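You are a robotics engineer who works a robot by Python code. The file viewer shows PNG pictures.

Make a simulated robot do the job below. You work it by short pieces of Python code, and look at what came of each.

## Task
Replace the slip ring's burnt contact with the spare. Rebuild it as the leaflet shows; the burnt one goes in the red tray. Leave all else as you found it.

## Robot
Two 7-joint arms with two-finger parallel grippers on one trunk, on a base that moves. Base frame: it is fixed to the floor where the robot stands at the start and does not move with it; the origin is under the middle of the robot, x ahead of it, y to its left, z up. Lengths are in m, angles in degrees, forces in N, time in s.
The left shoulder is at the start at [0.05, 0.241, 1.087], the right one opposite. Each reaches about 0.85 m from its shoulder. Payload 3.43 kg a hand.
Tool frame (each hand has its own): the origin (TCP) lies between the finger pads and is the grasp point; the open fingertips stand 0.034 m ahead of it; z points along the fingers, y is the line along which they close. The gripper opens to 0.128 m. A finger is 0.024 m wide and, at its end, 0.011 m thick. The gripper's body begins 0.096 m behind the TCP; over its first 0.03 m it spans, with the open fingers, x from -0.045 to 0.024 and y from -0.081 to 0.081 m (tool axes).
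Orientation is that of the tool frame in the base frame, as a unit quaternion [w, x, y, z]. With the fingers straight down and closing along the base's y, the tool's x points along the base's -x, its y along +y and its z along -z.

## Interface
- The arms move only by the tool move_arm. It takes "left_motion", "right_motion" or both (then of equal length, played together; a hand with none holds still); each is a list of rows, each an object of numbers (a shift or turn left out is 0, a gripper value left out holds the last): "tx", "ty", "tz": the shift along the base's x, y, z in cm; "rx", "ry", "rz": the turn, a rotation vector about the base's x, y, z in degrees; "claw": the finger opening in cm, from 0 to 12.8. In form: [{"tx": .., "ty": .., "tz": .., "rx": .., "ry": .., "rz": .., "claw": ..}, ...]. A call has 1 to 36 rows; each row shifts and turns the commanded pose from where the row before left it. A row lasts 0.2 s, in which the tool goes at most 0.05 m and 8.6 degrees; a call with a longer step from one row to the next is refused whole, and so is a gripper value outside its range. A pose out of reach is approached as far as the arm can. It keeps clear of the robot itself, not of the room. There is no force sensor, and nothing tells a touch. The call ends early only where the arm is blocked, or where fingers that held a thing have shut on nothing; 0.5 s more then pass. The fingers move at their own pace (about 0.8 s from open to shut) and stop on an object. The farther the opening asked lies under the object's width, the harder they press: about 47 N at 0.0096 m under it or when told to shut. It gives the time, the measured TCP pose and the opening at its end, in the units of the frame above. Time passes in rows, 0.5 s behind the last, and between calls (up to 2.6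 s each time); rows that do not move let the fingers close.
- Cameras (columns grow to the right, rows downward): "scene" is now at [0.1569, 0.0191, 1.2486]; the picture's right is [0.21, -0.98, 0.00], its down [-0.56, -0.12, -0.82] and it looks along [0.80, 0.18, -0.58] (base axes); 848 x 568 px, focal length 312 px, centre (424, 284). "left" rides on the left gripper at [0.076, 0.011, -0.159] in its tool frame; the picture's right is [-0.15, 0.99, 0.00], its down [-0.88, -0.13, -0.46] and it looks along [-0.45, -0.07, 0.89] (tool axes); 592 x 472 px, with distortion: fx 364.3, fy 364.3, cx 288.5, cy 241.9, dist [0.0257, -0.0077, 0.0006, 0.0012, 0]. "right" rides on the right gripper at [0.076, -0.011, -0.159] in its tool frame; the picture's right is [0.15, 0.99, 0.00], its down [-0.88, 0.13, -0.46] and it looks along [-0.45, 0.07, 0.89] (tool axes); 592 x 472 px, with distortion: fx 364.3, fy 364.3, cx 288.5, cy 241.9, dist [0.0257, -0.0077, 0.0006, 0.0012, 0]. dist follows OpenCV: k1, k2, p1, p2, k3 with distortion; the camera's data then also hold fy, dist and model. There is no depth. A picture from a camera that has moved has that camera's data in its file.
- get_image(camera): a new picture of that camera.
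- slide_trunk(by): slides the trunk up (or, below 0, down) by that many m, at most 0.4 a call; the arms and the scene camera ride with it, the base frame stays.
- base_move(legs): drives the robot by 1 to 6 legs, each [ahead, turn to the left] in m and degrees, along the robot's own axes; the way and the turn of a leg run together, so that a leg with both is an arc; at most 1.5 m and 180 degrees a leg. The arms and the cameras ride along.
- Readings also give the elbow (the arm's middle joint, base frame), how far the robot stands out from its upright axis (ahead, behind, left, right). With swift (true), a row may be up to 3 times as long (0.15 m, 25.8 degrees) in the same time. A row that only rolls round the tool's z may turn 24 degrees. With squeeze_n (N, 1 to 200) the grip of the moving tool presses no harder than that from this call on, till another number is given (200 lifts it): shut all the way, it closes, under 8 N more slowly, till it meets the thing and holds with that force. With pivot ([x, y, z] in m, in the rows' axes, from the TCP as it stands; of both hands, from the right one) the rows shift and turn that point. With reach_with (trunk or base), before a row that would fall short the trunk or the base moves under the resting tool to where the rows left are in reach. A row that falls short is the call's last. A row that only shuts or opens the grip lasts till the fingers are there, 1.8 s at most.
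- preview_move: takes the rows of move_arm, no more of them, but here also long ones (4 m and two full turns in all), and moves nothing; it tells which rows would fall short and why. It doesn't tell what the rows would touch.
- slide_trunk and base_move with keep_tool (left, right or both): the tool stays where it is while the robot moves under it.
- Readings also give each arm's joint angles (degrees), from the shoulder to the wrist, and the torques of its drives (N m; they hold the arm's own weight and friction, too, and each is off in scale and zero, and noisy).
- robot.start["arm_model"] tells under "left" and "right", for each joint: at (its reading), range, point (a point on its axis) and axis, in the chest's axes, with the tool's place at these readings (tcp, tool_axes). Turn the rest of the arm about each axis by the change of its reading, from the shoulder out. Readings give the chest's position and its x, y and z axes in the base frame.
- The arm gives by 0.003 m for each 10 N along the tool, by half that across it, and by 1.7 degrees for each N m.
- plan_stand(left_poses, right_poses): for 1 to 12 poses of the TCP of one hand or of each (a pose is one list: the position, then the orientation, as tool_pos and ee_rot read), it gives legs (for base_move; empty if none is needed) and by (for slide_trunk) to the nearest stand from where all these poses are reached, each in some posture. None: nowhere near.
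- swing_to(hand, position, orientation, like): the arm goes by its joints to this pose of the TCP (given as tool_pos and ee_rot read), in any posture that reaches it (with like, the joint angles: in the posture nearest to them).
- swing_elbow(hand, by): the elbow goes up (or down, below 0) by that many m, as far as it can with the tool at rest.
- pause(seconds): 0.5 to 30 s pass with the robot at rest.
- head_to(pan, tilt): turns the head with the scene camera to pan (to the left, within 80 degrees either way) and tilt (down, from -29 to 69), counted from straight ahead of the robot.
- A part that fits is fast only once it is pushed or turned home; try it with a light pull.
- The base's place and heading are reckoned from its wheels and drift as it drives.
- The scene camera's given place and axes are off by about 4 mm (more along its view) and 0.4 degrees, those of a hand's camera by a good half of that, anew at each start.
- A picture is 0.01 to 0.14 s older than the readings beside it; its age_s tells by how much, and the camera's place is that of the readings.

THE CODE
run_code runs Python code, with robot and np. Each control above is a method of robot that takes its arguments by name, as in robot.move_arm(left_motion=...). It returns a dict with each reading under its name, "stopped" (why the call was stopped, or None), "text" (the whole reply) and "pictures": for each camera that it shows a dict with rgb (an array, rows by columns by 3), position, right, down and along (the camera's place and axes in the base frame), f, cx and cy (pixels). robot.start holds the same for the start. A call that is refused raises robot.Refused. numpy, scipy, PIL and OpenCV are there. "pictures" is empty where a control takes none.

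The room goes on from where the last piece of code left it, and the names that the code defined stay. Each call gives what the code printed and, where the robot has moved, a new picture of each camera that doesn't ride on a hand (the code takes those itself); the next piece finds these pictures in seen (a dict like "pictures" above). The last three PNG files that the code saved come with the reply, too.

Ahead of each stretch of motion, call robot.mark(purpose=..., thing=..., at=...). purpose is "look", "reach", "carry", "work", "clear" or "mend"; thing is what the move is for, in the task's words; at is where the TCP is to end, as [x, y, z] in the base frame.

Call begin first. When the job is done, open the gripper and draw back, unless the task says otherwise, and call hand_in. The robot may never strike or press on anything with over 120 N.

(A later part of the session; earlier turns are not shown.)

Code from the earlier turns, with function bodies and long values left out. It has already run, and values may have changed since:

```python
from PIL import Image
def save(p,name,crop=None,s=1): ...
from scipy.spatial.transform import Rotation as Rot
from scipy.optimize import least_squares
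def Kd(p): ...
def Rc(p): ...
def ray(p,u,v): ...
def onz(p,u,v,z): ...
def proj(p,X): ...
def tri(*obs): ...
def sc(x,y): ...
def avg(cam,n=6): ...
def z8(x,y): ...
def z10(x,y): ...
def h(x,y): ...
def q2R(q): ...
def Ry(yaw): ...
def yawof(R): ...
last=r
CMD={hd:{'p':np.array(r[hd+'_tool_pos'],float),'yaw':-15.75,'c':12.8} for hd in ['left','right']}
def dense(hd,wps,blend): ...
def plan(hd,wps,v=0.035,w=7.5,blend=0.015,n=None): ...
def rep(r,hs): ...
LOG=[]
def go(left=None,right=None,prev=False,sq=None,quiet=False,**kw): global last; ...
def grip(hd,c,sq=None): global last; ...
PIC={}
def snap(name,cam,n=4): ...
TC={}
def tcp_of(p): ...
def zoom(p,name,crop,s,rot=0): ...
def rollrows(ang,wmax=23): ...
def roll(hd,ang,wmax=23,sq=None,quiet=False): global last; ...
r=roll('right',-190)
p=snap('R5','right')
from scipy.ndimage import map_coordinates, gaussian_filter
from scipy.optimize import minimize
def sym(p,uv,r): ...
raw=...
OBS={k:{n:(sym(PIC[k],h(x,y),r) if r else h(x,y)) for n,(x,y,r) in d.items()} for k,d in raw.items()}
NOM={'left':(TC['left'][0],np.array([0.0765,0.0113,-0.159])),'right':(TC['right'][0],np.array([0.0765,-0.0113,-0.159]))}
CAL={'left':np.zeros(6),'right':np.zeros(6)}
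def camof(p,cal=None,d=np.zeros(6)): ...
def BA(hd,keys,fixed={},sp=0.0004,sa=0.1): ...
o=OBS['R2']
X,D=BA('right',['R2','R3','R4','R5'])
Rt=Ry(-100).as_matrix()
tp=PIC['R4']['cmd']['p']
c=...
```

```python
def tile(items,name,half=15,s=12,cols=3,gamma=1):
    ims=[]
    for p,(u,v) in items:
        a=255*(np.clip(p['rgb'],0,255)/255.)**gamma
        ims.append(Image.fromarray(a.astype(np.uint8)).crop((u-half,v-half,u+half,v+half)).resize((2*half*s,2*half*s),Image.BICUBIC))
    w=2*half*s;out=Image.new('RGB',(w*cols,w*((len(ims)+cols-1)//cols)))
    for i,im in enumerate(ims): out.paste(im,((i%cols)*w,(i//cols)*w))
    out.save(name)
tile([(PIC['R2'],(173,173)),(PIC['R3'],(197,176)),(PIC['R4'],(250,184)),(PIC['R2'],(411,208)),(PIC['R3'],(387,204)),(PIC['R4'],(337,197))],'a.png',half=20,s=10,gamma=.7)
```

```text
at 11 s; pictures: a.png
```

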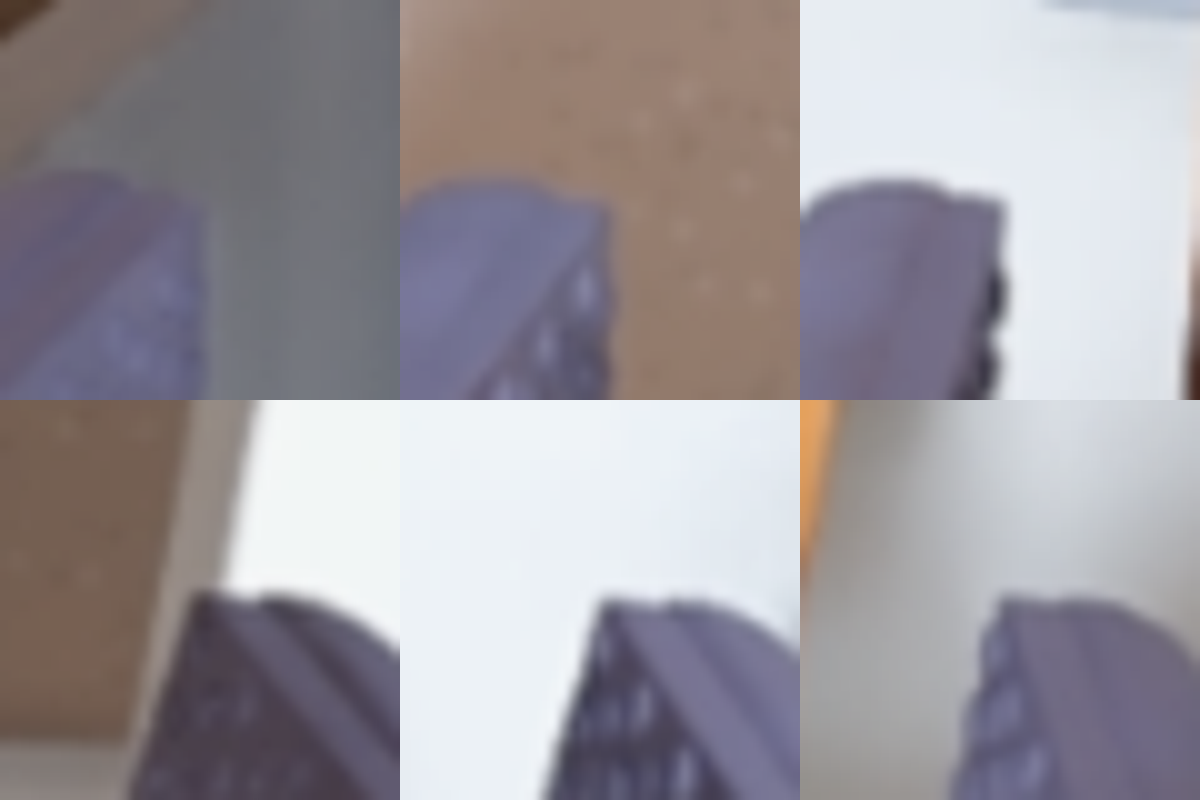

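```python
def toolcam(hd,p):
    q=dict(p);q['position']=NOM[hd][1]+CAL[hd][:3];q['right'],q['down'],q['along']=(Rot.from_rotvec(CAL[hd][3:]).as_matrix()@NOM[hd][0]).T;return q
tc=toolcam('right',PIC['R4'])
fo=[(.1278,(173.1,173.2),(410.0,206.7)),(.1014,(197.6,176.1),(386.7,203.5)),(.0455,(250.1,183.6),(336.6,196.1))]
for z in [.028,.031,.034]:
    print(z,[(np.round((onz(tc,*b,z)-onz(tc,*a,z))[1]-w,4),(onz(tc,*b,z)+onz(tc,*a,z))[:2]/2) for w,a,b in fo])
d=X['sh']-X['kR'];print(np.degrees(np.arctan2(d[1],d[0])),np.linalg.norm(d[:2]),np.linalg.norm((X['pin']-X['kR'])[:2]))
c=camof(PIC['R4'],d=D['R4'])
print('knob dia',np.linalg.norm(onz(c,210+518/8,140+458/8,.903)-onz(c,210+828/8,140+462/8,.903)))
zoom(PIC['R5'],'a.png',(0,220,140,320),9,-90)
```

```text
0.028 [(np.float64(0.0005), array([ 0.0122, -0.0002])), (np.float64(0.0011), array([ 0.0124, -0.0003])), (np.float64(0.0015), array([ 0.0125, -0.0003]))]
0.031 [(np.float64(0.0026), array([0.0112, 0.    ])), (np.float64(0.0028), array([ 0.0114, -0.0001])), (np.float64(0.0022), array([ 0.0115, -0.0002]))]
0.034 [(np.float64(0.0046), array([0.0102, 0.0002])), (np.float64(0.0044), array([0.0104, 0.0001])), (np.float64(0.003), array([0.0105, 0.    ]))]
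81.27751620135696 0.08846865854128401 0.046215533532531786
knob dia 0.024261440408976823
at 11 s; pictures: a.png
```

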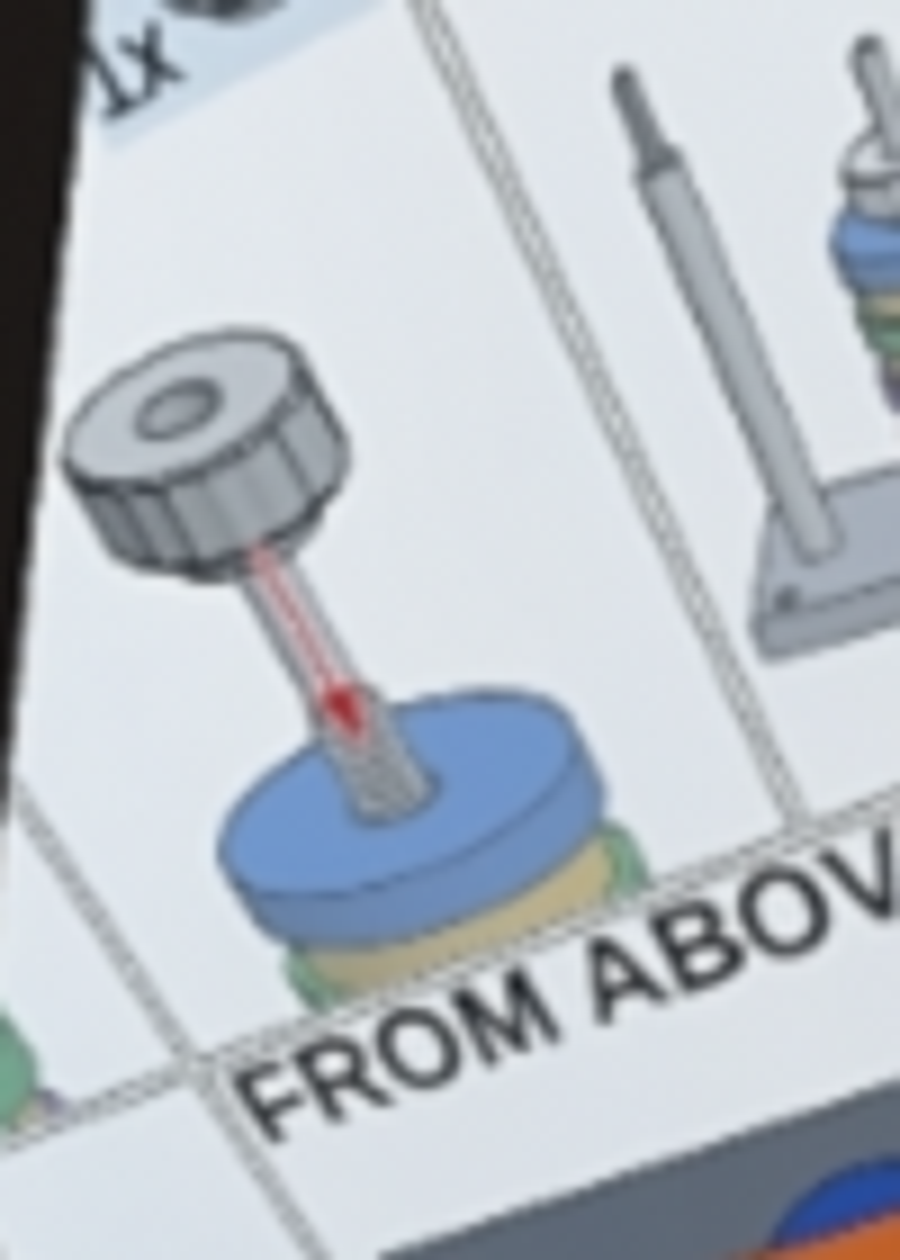

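```python
KR=np.array([0.5751,-0.2961])
go(right=[([*KR,0.925],None,3.6)],v=0.02)
snap('R6','right')
grip('right',0,sq=30)
p=snap('R7','right')
zoom(PIC['R6'],'a.png',(190,120,390,300),5);zoom(p,'b.png',(190,120,390,300),5)
zoom(snap('S7','scene'),'c.png',(410,290,510,370),10)
```

```text
right t 12.3 pos [ 0.5743 -0.2951  0.9266] err mm [-0.8  1.   1.6] ypr [69.96  0.03  0.16] w 0.0377 stop None
   q [109.1, 31.5, -103.3, 90.4, -73.7, 87.1, 150.9] tau [13.45, -0.62, 5.77, -1.19, -0.08, -0.13, -0.01] chest [0.1417, -0.0204, 1.0861]
right t 13.2 pos [ 0.5743 -0.2952  0.9264] err mm [-0.8  0.9  1.4] ypr [69.96  0.03  0.16] w 0.0237 stop None
   q [109.2, 31.5, -103.3, 90.5, -73.8, 87.1, 150.9] tau [13.57, -1.25, 5.67, -1.23, -0.05, -0.08, 0.05] chest [0.1417, -0.0204, 1.0861]
at 13 s; pictures: scene, a.png, b.png, c.png
```

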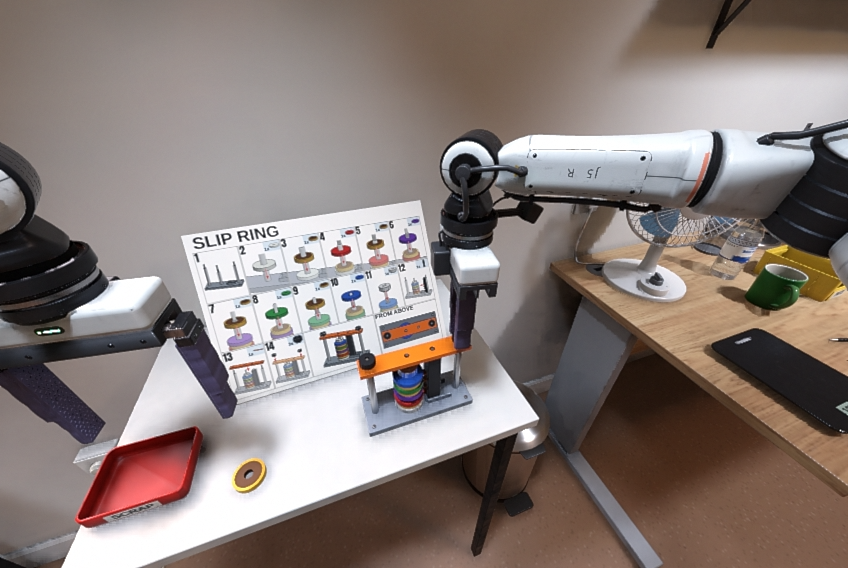

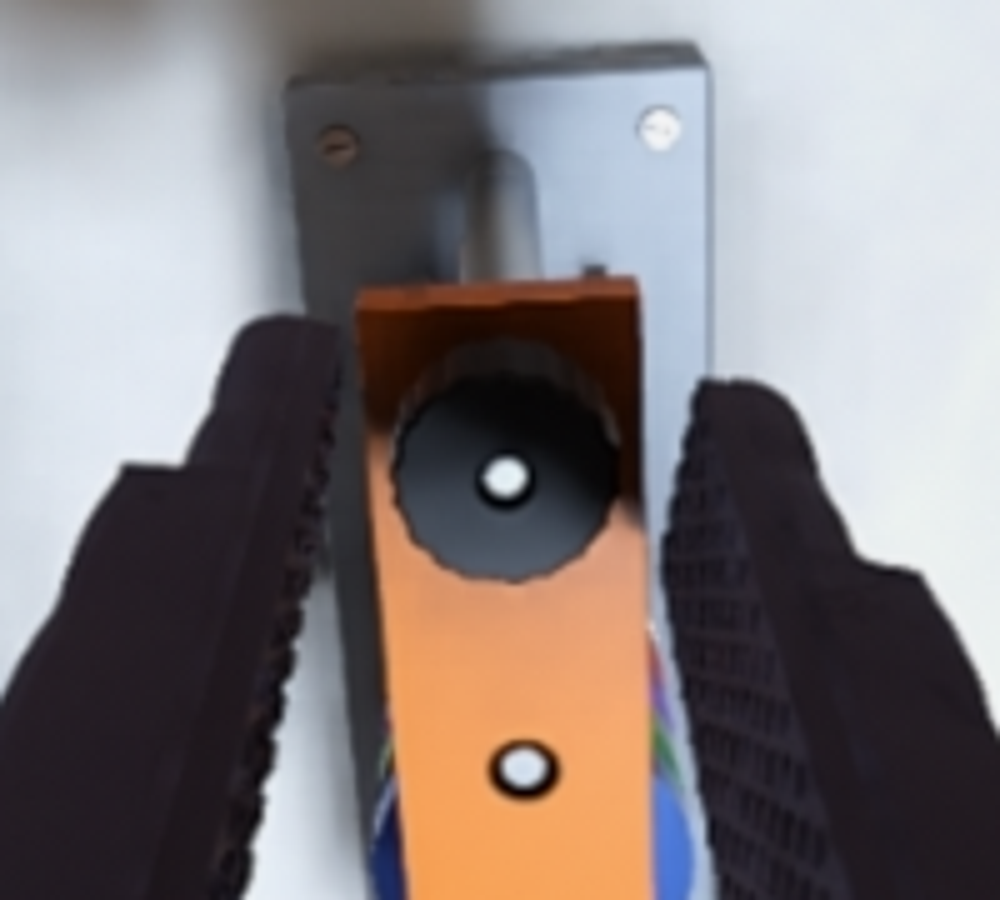

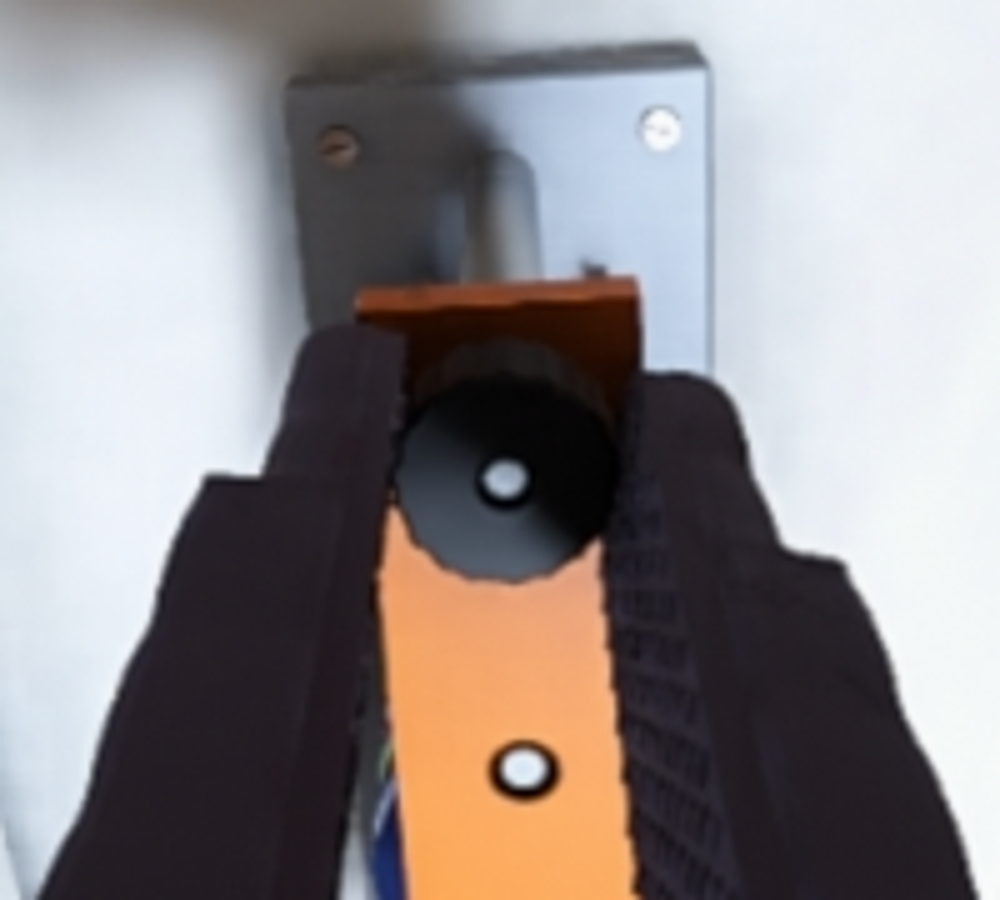

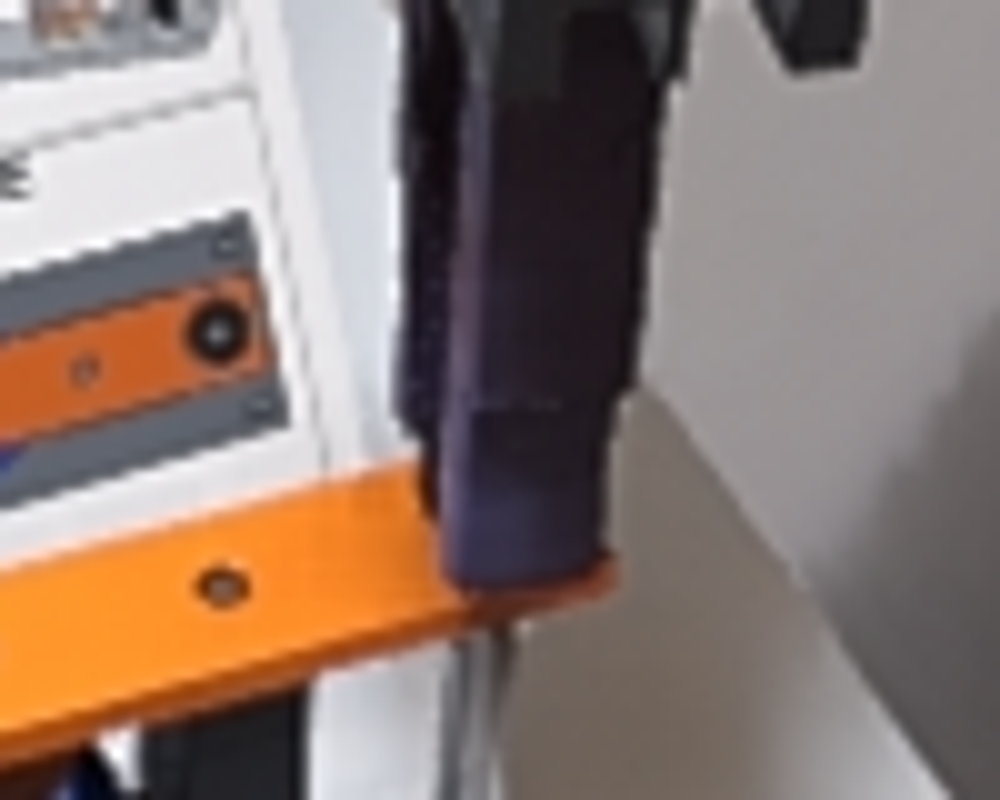

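```python
robot.mark(purpose='work',thing='right knob of the slip ring',at=[*KR,0.925])
r=roll('right',310)
p=snap('R8','right')
zoom(p,'a.png',(190,120,390,300),5);save(p,'b.png',s=2)
zoom(snap('S8','scene'),'c.png',(410,290,510,370),10)
```

```text
right t 16.6 pos [ 0.5758 -0.2949  0.9271] err mm [0.7 1.2 2.1] ypr [20.15 -0.13  0.09] w 0.0232 stop None
   q [97.6, 32.6, -86.9, 90.5, -83.3, 96.9, -157.3] tau [11.54, -1.66, 5.24, -0.57, 0.04, -0.13, -0.05] chest [0.1415, -0.0203, 1.0857]
at 17 s; pictures: scene, a.png, b.png, c.png
```

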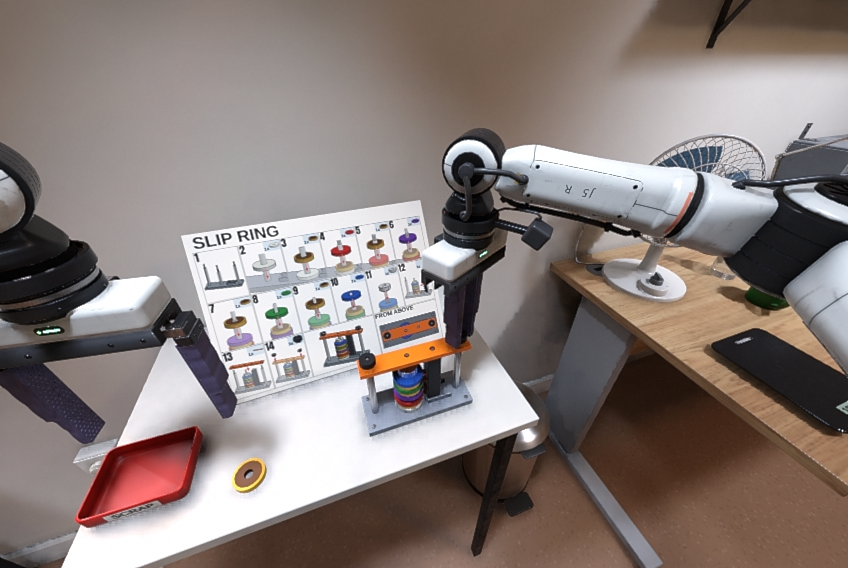

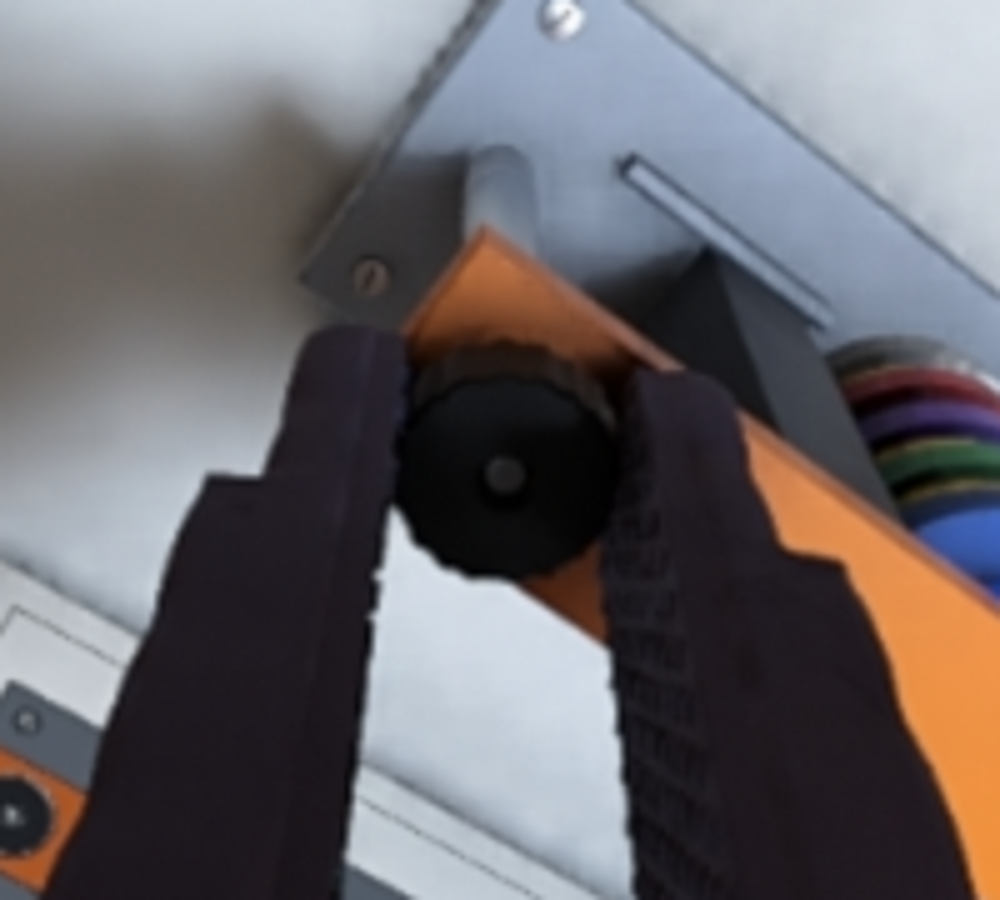

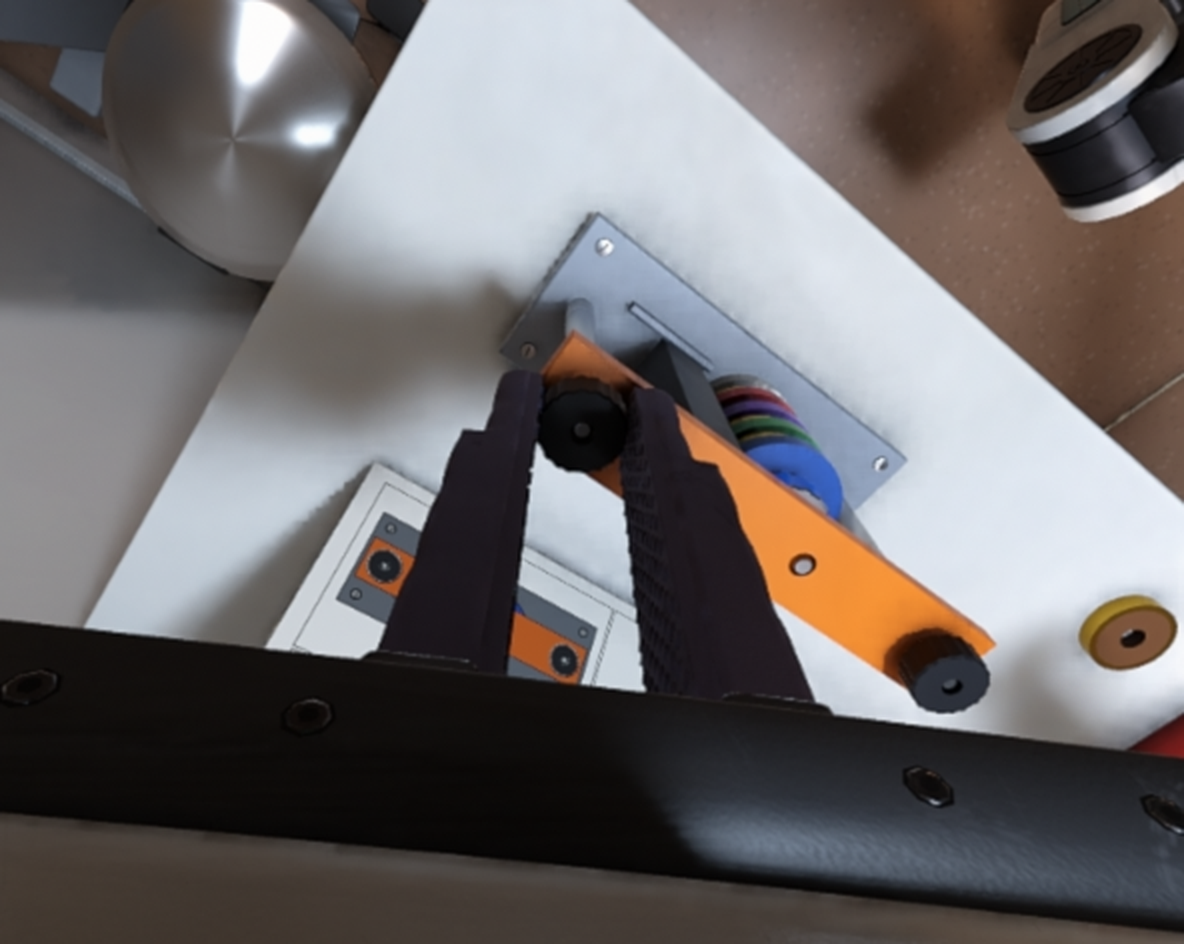

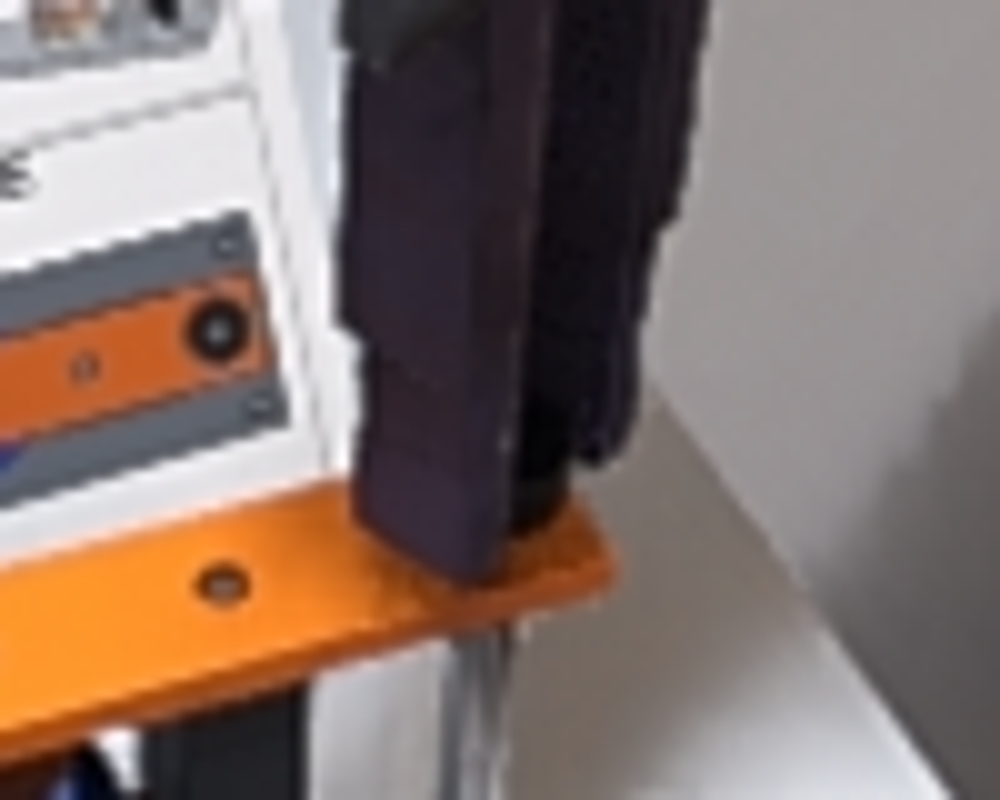

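```python
go(right=[([*KR,0.929],)])
p=snap('R9','right')
for k in ['R6','R7','R8','R9']: print(k,sym(PIC[k],(290.7,215),3.5))
tile([(PIC[k],(290,210)) for k in ['R7','R8','R9']],'a.png',half=40,s=6,gamma=.5)
```

```text
right t 16.9 pos [ 0.5758 -0.2949  0.9271] err mm [ 0.7  1.2 -1.9] ypr [20.15 -0.02  0.11] w 0.0232 stop None
   q [97.7, 32.6, -86.8, 90.6, -83.3, 97.0, -157.2] tau [15.63, -0.82, 7.3, -0.5, -0.03, 0.05, 0.02] chest [0.142, -0.0197, 1.085]
R6 (np.float64(290.75886077880864), np.float64(214.9725311279297))
R7 (np.float64(290.42717895507815), np.float64(215.50660400390626))
R8 (np.float64(290.18192729949953), np.float64(214.18775730133072))
R9 (np.float64(290.2012298583984), np.float64(214.09015350341815))
at 17 s; pictures: scene, a.png
```

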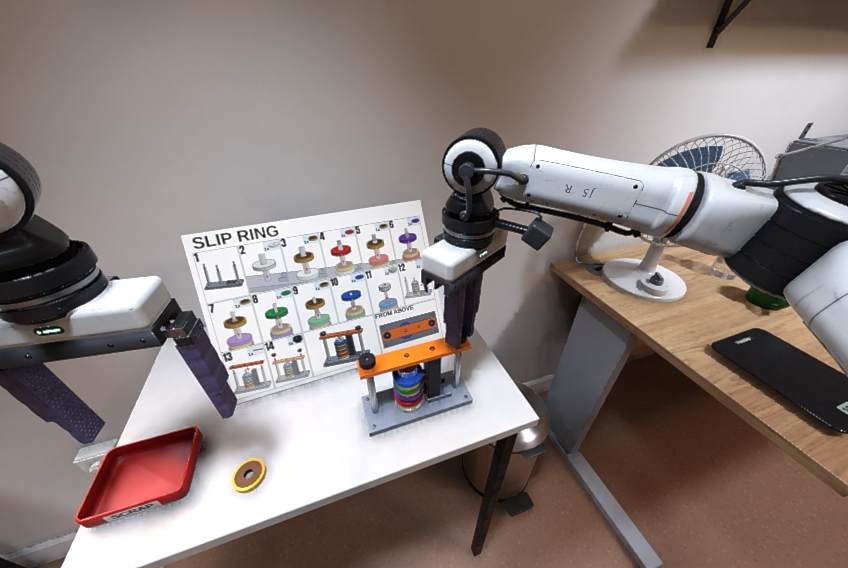

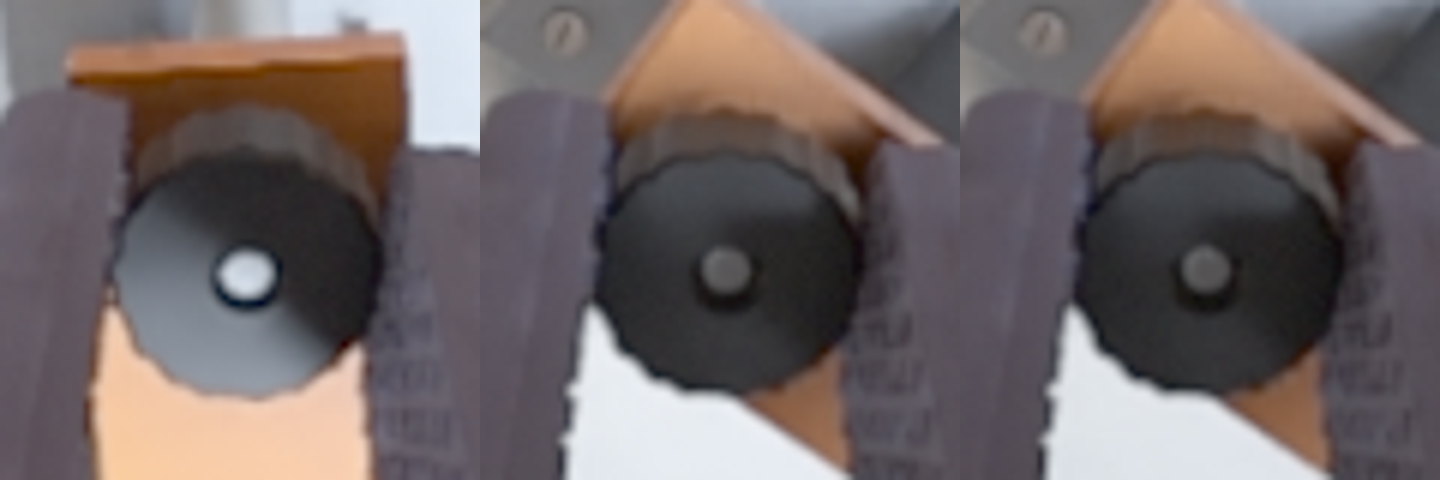

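```python
def helix(ang,dz0=0,dz1=0,wmax=23.5):
    s=np.sign(ang);rem=abs(ang)-16
    n=int(np.ceil(rem/wmax+.6));wt=np.ones(n);wt[0]=wt[-1]=.7
    return [{'rz':float(8*s),'tz':dz0*100}]+[{'rz':float(s*rem*x/wt.sum())} for x in wt]+[{'rz':float(8*s),'tz':dz1*100}]
def run(hd,rows,sq=None,quiet=False,soft=False):
    global last
    a={hd+'_motion':rows}
    t=robot.preview_move(**a)['text']
    if 'every row is in reach' not in t: raise Exception(t)
    if sq: a['squeeze_n']=sq
    r=robot.move_arm(**a);last=r;LOG.append({k:x for k,x in r.items() if k!='pictures'})
    c=dict(CMD[hd])
    for w in rows:
        c['p']=c['p']+np.array([w.get('tx',0),w.get('ty',0),w.get('tz',0)])/100;c['yaw']+=w.get('rz',0);c['c']=w.get('claw',c['c'])
    CMD[hd]=c
    if not quiet: rep(r,[hd])
    if r['stopped']:
        print(r['text'])
        if not soft: raise Exception('stopped')
    return r
run('right',[{'claw':3.3}]+helix(-315,0,-0.003)+[{'claw':0}],sq=25)
snap('R10','right')
run('right',helix(315,0.001,0.003))
snap('R11','right')
for k in ['R10','R11']: print(k,sym(PIC[k],(290.3,214),3.5))
tile([(PIC[k],(290,210)) for k in ['R9','R10','R11']],'a.png',half=40,s=6,gamma=.5)
```

```text
right t 22.5 pos [ 0.5757 -0.2951  0.927 ] err mm [0.6 1.  1. ] ypr [64.84 -0.06  0.1 ] w 0.0237 stop None
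   q [110.2, 31.5, -104.7, 90.5, -72.7, 86.2, 155.6] tau [13.61, -1.31, 5.64, -1.33, -0.15, -0.1, 0.06] chest [0.1417, -0.0195, 1.0855]
right t 26.1 pos [ 0.5753 -0.2953  0.9286] err mm [ 0.2  0.8 -1.4] ypr [20.15  0.07  0.25] w 0.0237 stop None
   q [97.4, 32.4, -86.3, 90.5, -83.5, 97.6, -157.2] tau [15.88, -2.1, 8.52, -0.15, 0.55, -0.16, -0.02] chest [0.1422, -0.02, 1.0854]
R10 (np.float64(290.3), np.float64(214.0))
R11 (np.float64(290.1285751342774), np.float64(213.95246505737305))
at 26 s; pictures: scene, a.png
```

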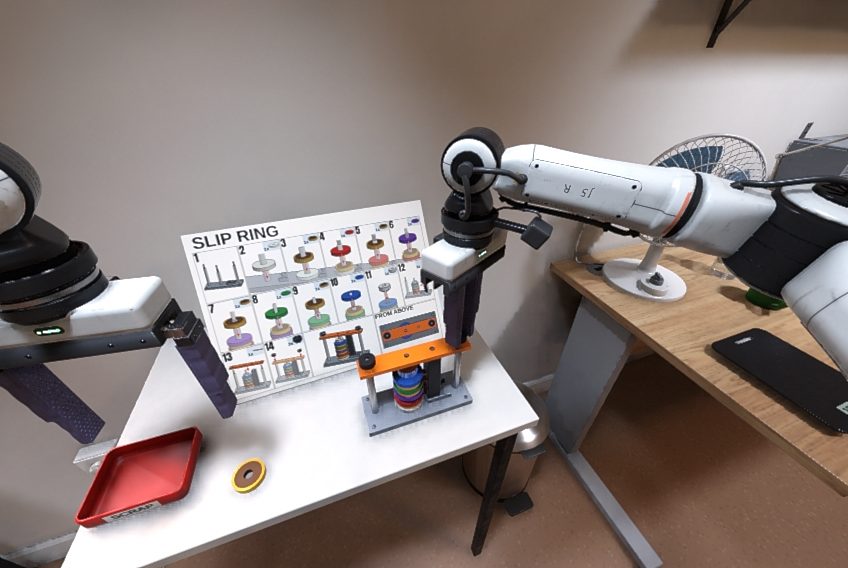

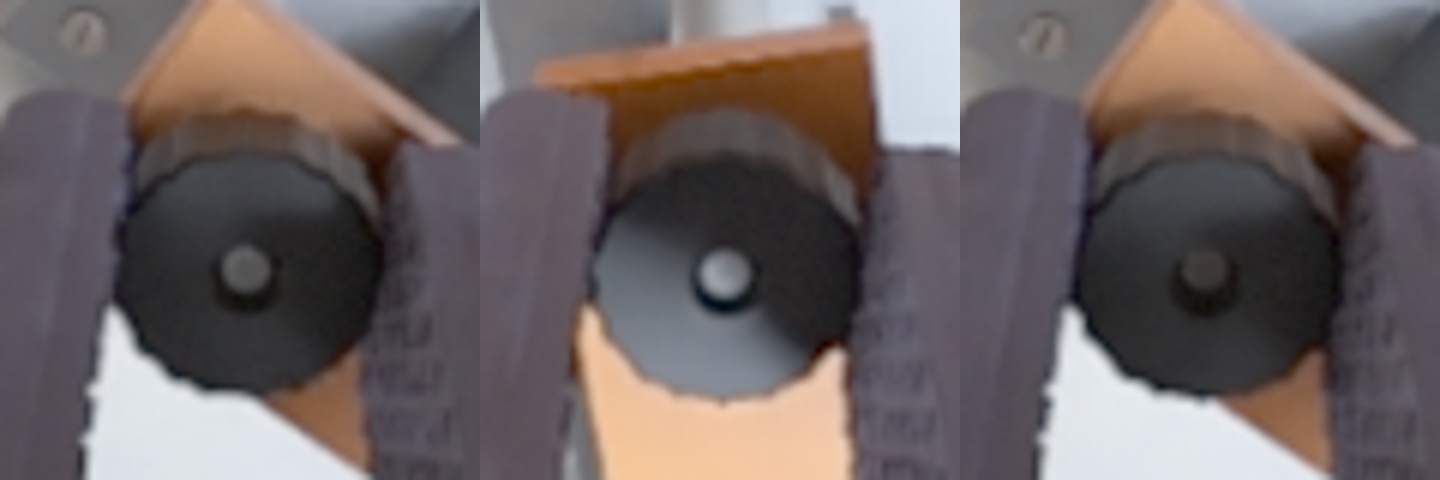

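```python
TURN={'kR':625}
for i in range(3):
    run('right',[{'claw':3.3}]+helix(-315,0,-0.0031)+[{'claw':0}],quiet=True)
    r=run('right',helix(315,0.001,0.003));TURN['kR']+=315
    p=snap('R12_%d'%i,'right');t=r['right_joint torques']
    if t[0]+t[2]<21.5: break
print(TURN)
tile([(PIC[k],(290,210)) for k in PIC if k.startswith('R12_')],'a.png',half=40,s=6,gamma=.5)
zoom(snap('S8','scene'),'c.png',(410,290,510,370),10)
```

```text
right t 35.0 pos [ 0.5755 -0.2957  0.9294] err mm [ 0.4  0.4 -1.5] ypr [19.92  0.13 -0.09] w 0.0233 stop None
   q [97.6, 32.5, -86.6, 90.6, -83.4, 97.4, -156.9] tau [15.68, -0.52, 8.19, -0.15, 0.49, 0.25, -0.06] chest [0.1417, -0.0206, 1.0872]
right t 43.7 pos [ 0.5739 -0.2959  0.9292] err mm [-1.2  0.2 -2.6] ypr [20.15  0.41  0.31] w 0.0241 stop None
   q [98.6, 32.2, -87.9, 89.9, -82.3, 97.0, -157.7] tau [16.52, -0.86, 8.17, -1.22, -0.71, -0.41, -0.06] chest [0.1416, -0.019, 1.0868]
right t 52.2 pos [ 0.5746 -0.2947  0.9342] err mm [-0.5  1.4  1.5] ypr [20.15  0.05  0.36] w 0.0236 stop None
   q [98.1, 32.4, -86.5, 90.1, -82.8, 97.8, -157.5] tau [13.75, -0.36, 6.1, -0.26, -0.06, -0.07, -0.02] chest [0.1415, -0.0188, 1.0872]
{'kR': 1570}
at 52 s; pictures: scene, a.png, c.png
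```

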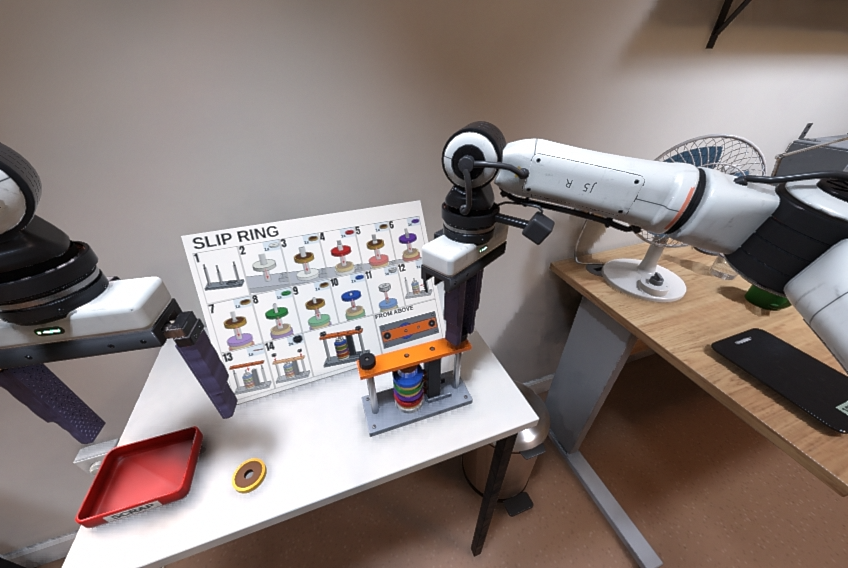

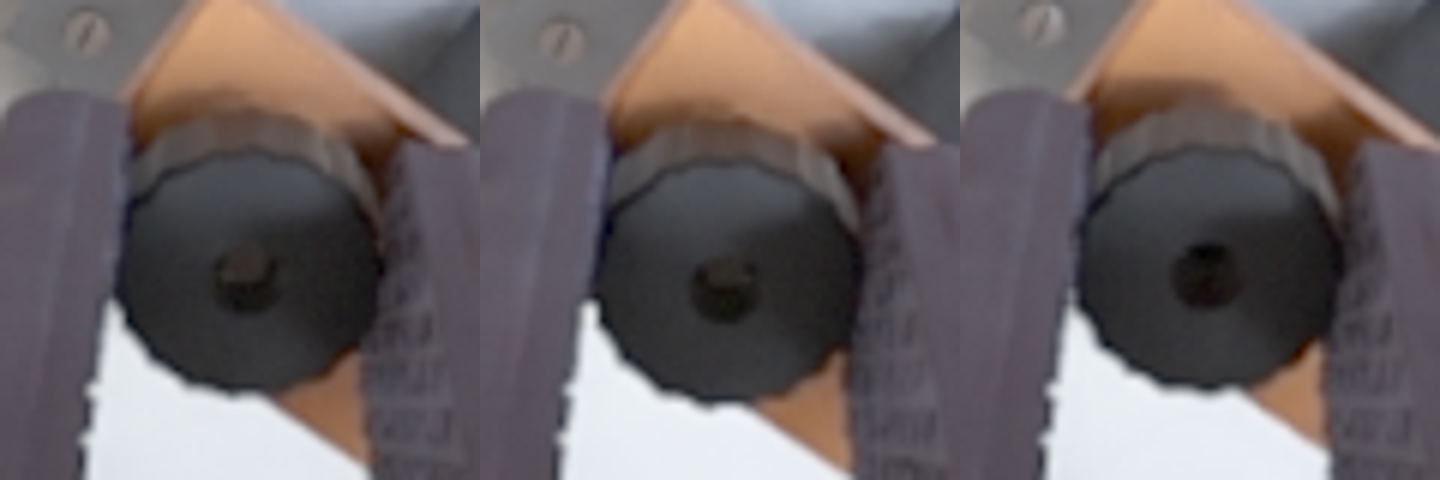

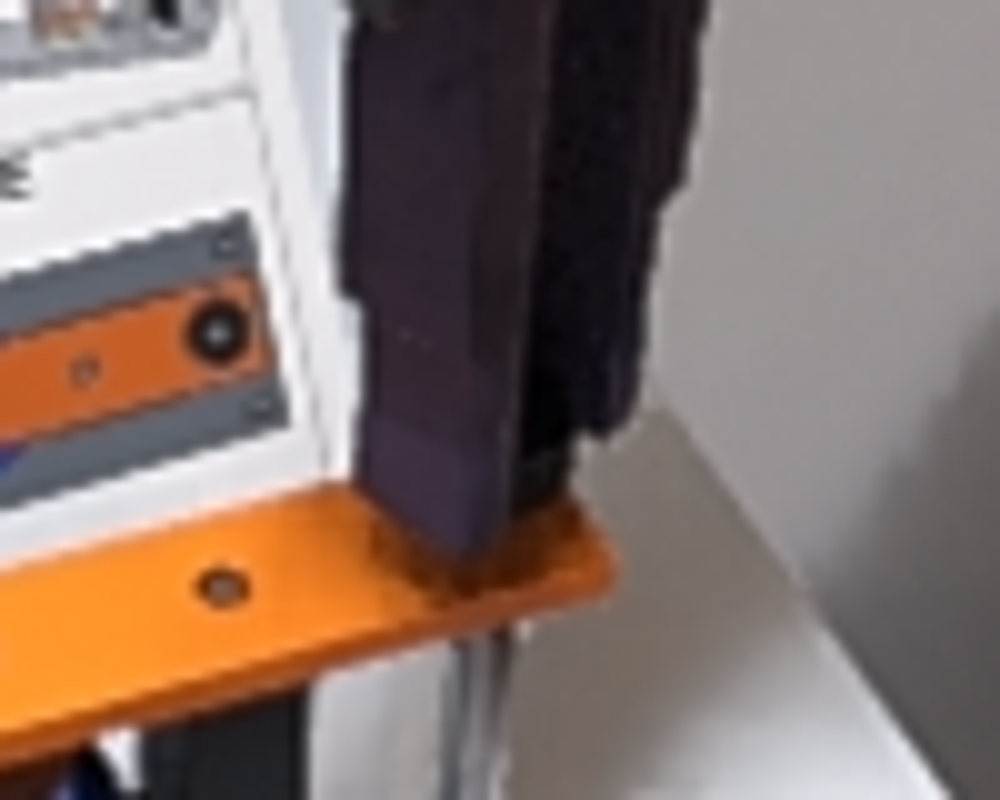

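```python
save(PIC['R12_2'],'a.png',s=2);save(PIC['R6'],'b.png',s=2)
tile([(PIC['R12_2'],(298,110)),(PIC['R12_2'],(252,174)),(PIC['R12_2'],(472,338)),(PIC['R2'],(505,187)),(PIC['R2'],(492,240)),(PIC['R6'],(326,135))],'c.png',half=20,s=10,gamma=.7)
```

```text
at 52 s; pictures: a.png, b.png, c.png
```

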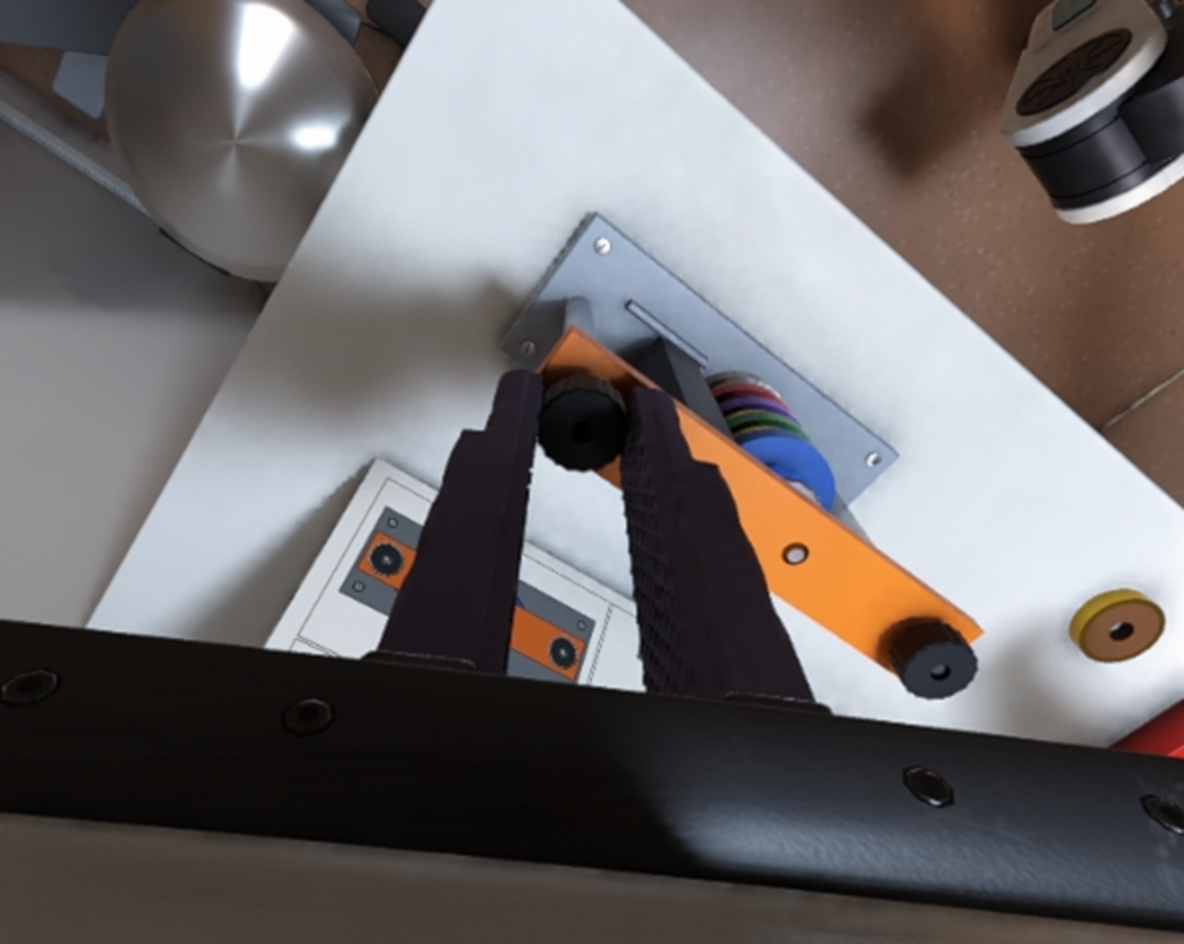

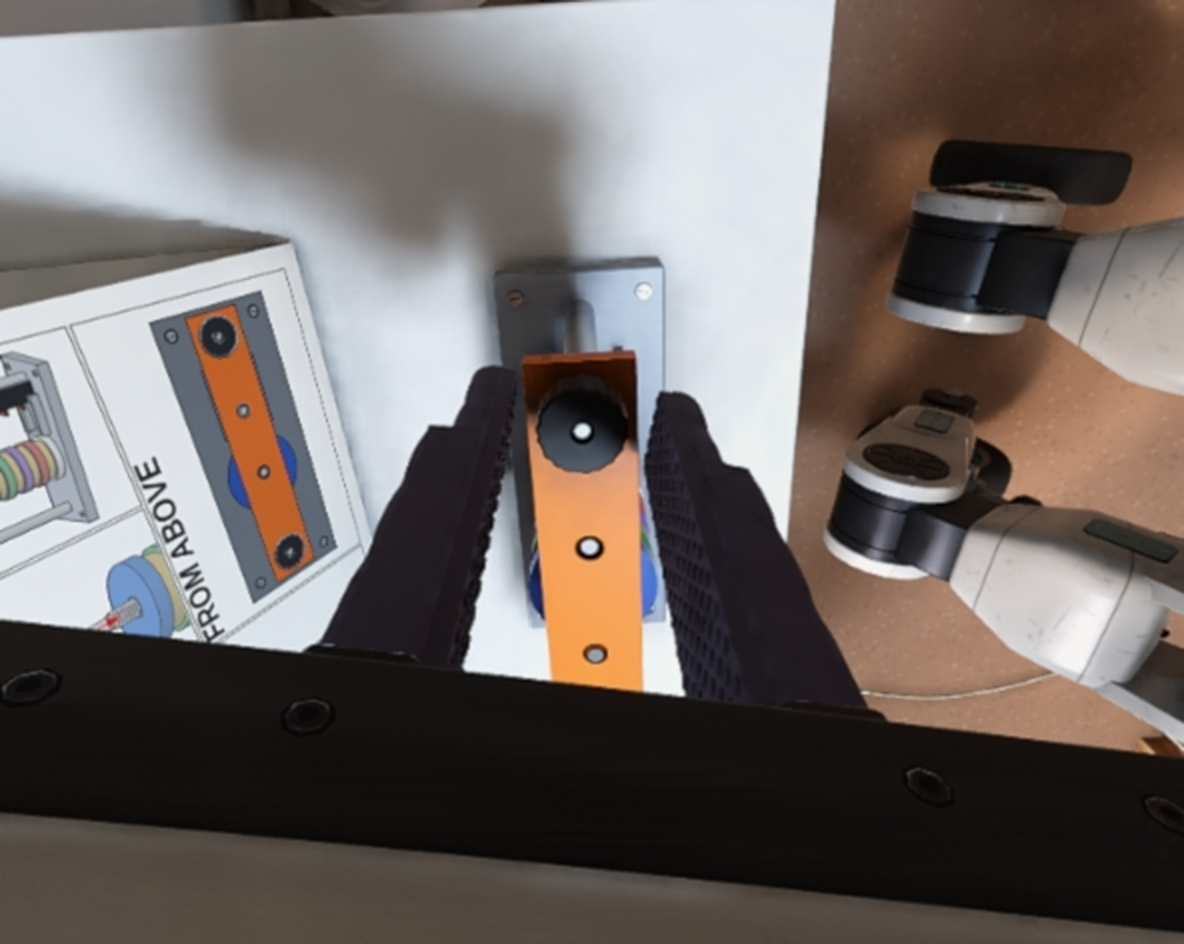

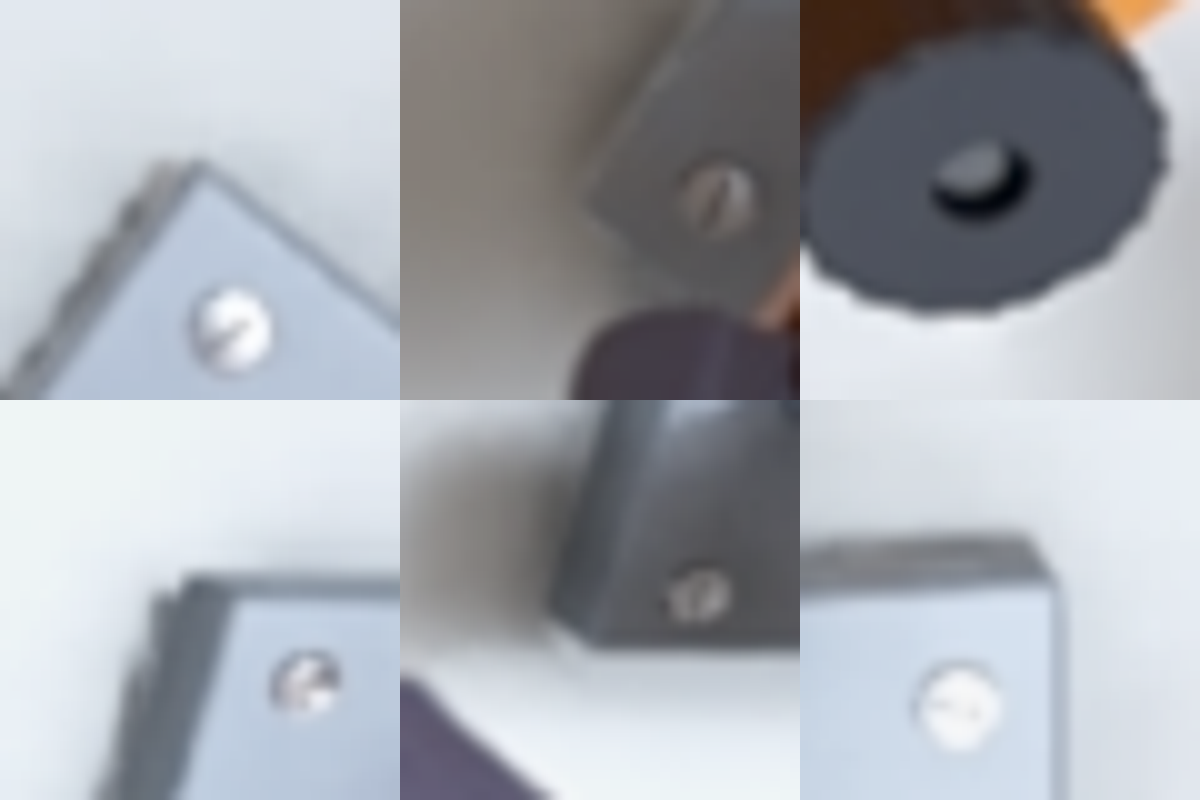

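```python
def addobs(k,d): OBS.setdefault(k,{}).update({n:(sym(PIC[k],h(x,y),r) if r else h(x,y)) for n,(x,y,r) in d.items()})
addobs('R12_2',{'sFR':(602,245.5,0),'sBR':(527.5,347.5,0),'sFL':(873,459.5,0),'sh':(795,553,5),'kL':(939.5,670.5,0),'l3':(392,522,3),'l4':(358,586,3),'lKR':(386,559,3),'l1':(582,625,3),'lKL':(562,652,3),'leafBR':(377,458,0)})
addobs('R6',{'sFR':(643.5,290.5,0),'sBR':(515,298,0),'kR':(582,430.5,3.5),'pin':(590,547,5),'sh':(596,653,5),'l3':(253,311,3),'l4':(171,336,3),'lKR':(218,337,3),'l1':(324,542,3),'l2':(261,582,3),'lKL':(289,552,3),'lh1':(264,471,3),'lh2':(243,410,3),'leafBR':(291,243,0)})
OBS['R5'].pop('l2');OBS['R2'].pop('bFR');OBS['R3'].pop('bFR')
X,D=BA('right',['R2','R3','R4','R5','R6','R12_2'])
c=camof(PIC['R12_2'],d=D['R12_2'])
for z in [.901,.903,.905]: print('kL',onz(c,*OBS['R12_2']['kL'],z))
print('sFL',onz(c,*OBS['R12_2']['sFL'],X['sFR'][2]))
print('spare',onz(c,*h(1121,630),.771))
c6=camof(PIC['R6'],d=D['R6']);c2=camof(PIC['R2'],d=D['R2'])
top=onz(c6,306+26-.5,115+18.5-.5,X['sFR'][2]-.001);print(top,[proj(c6,top-[0,0,t]) for t in (.008,.01,.012)],(306+23-.5,115+13.3-.5))
top=onz(c2,472+18.8-.5,220+24.8-.5,X['sFR'][2]-.001);print(top,[proj(c2,top-[0,0,t]) for t in (.008,.01,.012)],(472+14.6-.5,220+21.2-.5))
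```

```text
cal mm [-1.3072 -0.6208  0.0497] deg [ 0.0739  0.0154 -0.0012] sd [0.5861 0.4065 2.0001] [0.0607 0.1009 0.1426] rms px 0.14095079541429828
R2 [-0.14 -0.06 -0.09] [-0.04  0.04  0.06]
R3 [0.84 0.13 0.31] [-0.01 -0.06 -0.02]
R4 [-0.72 -0.12  0.06] [ 0.    0.05 -0.12]
R5 [ 0.16 -0.25 -0.39] [-0.04 -0.05  0.  ]
R6 [0.1  0.02 0.07] [-0.03  0.01  0.01]
R12_2 [-0.16  0.29  0.02] [0.11 0.   0.05]
bBR [ 0.5889 -0.3133  0.8894] [0.4 0.4 2.3]
kR [ 0.5751 -0.2962  0.9035] [0.3 0.2 2.2]
leafBR [ 0.6865 -0.3471  0.7708] [0.8 0.5 2.7]
pin [ 0.5819 -0.2508  0.8883] [0.3 0.3 2.2]
sBR [ 0.6006 -0.3084  0.7775] [0.4 0.4 2.4]
sFR [ 0.5475 -0.3001  0.775 ] [0.3 0.3 2.3]
sh [ 0.5881 -0.2092  0.89  ] [0.4 0.5 2.2]
tFR [ 0.4611 -0.3919  0.7587] [0.5 0.5 2.3]
kL [ 0.598  -0.1468  0.901 ]
kL [ 0.5971 -0.1487  0.903 ]
kL [ 0.5962 -0.1507  0.905 ]
sFL [ 0.572  -0.1382  0.775 ]
spare [0.5904 0.0462 0.771 ]
[ 0.5378 -0.3079  0.774 ] [array([330.5251, 131.2137]), array([330.2883, 130.7799]), array([330.0543, 130.351 ])] (328.5, 127.80000000000001)
[ 0.6076 -0.3189  0.774 ] [array([486.9927, 241.2226]), array([486.183, 240.469]), array([485.3799, 239.7215])] (486.1, 240.7)
at 52 s; pictures: none, as the robot has not moved
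```

```python
PKR=np.array([0.521,-0.350])
robot.mark(purpose='carry',thing='right knob of the slip ring',at=[*PKR,0.798])
go(right=[([*KR,0.965],),([*PKR,0.95],),([*PKR,0.808],)],v=0.03,blend=0.02)
snap('R13','right')
go(right=[([*PKR,0.798],)],v=0.005)
p=snap('R14','right')
tile([(PIC[k],(290,210)) for k in ['R12_2','R13','R14']],'a.png',half=40,s=6,gamma=.5)
zoom(snap('S8','scene'),'c.png',(420,310,560,450),7)
```

```text
right t 54.7 pos [ 0.5217 -0.3491  0.8079] err mm [ 0.7  0.9 -0.1] ypr [19.92 -0.04  0.23] w 0.0236 stop None
   q [86.4, 47.1, -93.4, 103.9, -93.6, 84.6, -158.7] tau [11.71, -0.86, 6.13, 0.25, 0.02, 0.05, 0.02] chest [0.1417, -0.0213, 1.0883]
right t 55.8 pos [ 0.5206 -0.3504  0.7999] err mm [-0.4 -0.4  1.9] ypr [19.92 -0.04  0.23] w 0.0236 stop None
   q [85.6, 46.9, -93.8, 103.6, -94.4, 83.8, -158.6] tau [10.2, -1.15, 4.81, 0.22, -0.08, -0.22, 0.01] chest [0.1415, -0.0211, 1.0884]
at 56 s; pictures: scene, a.png, c.png
```

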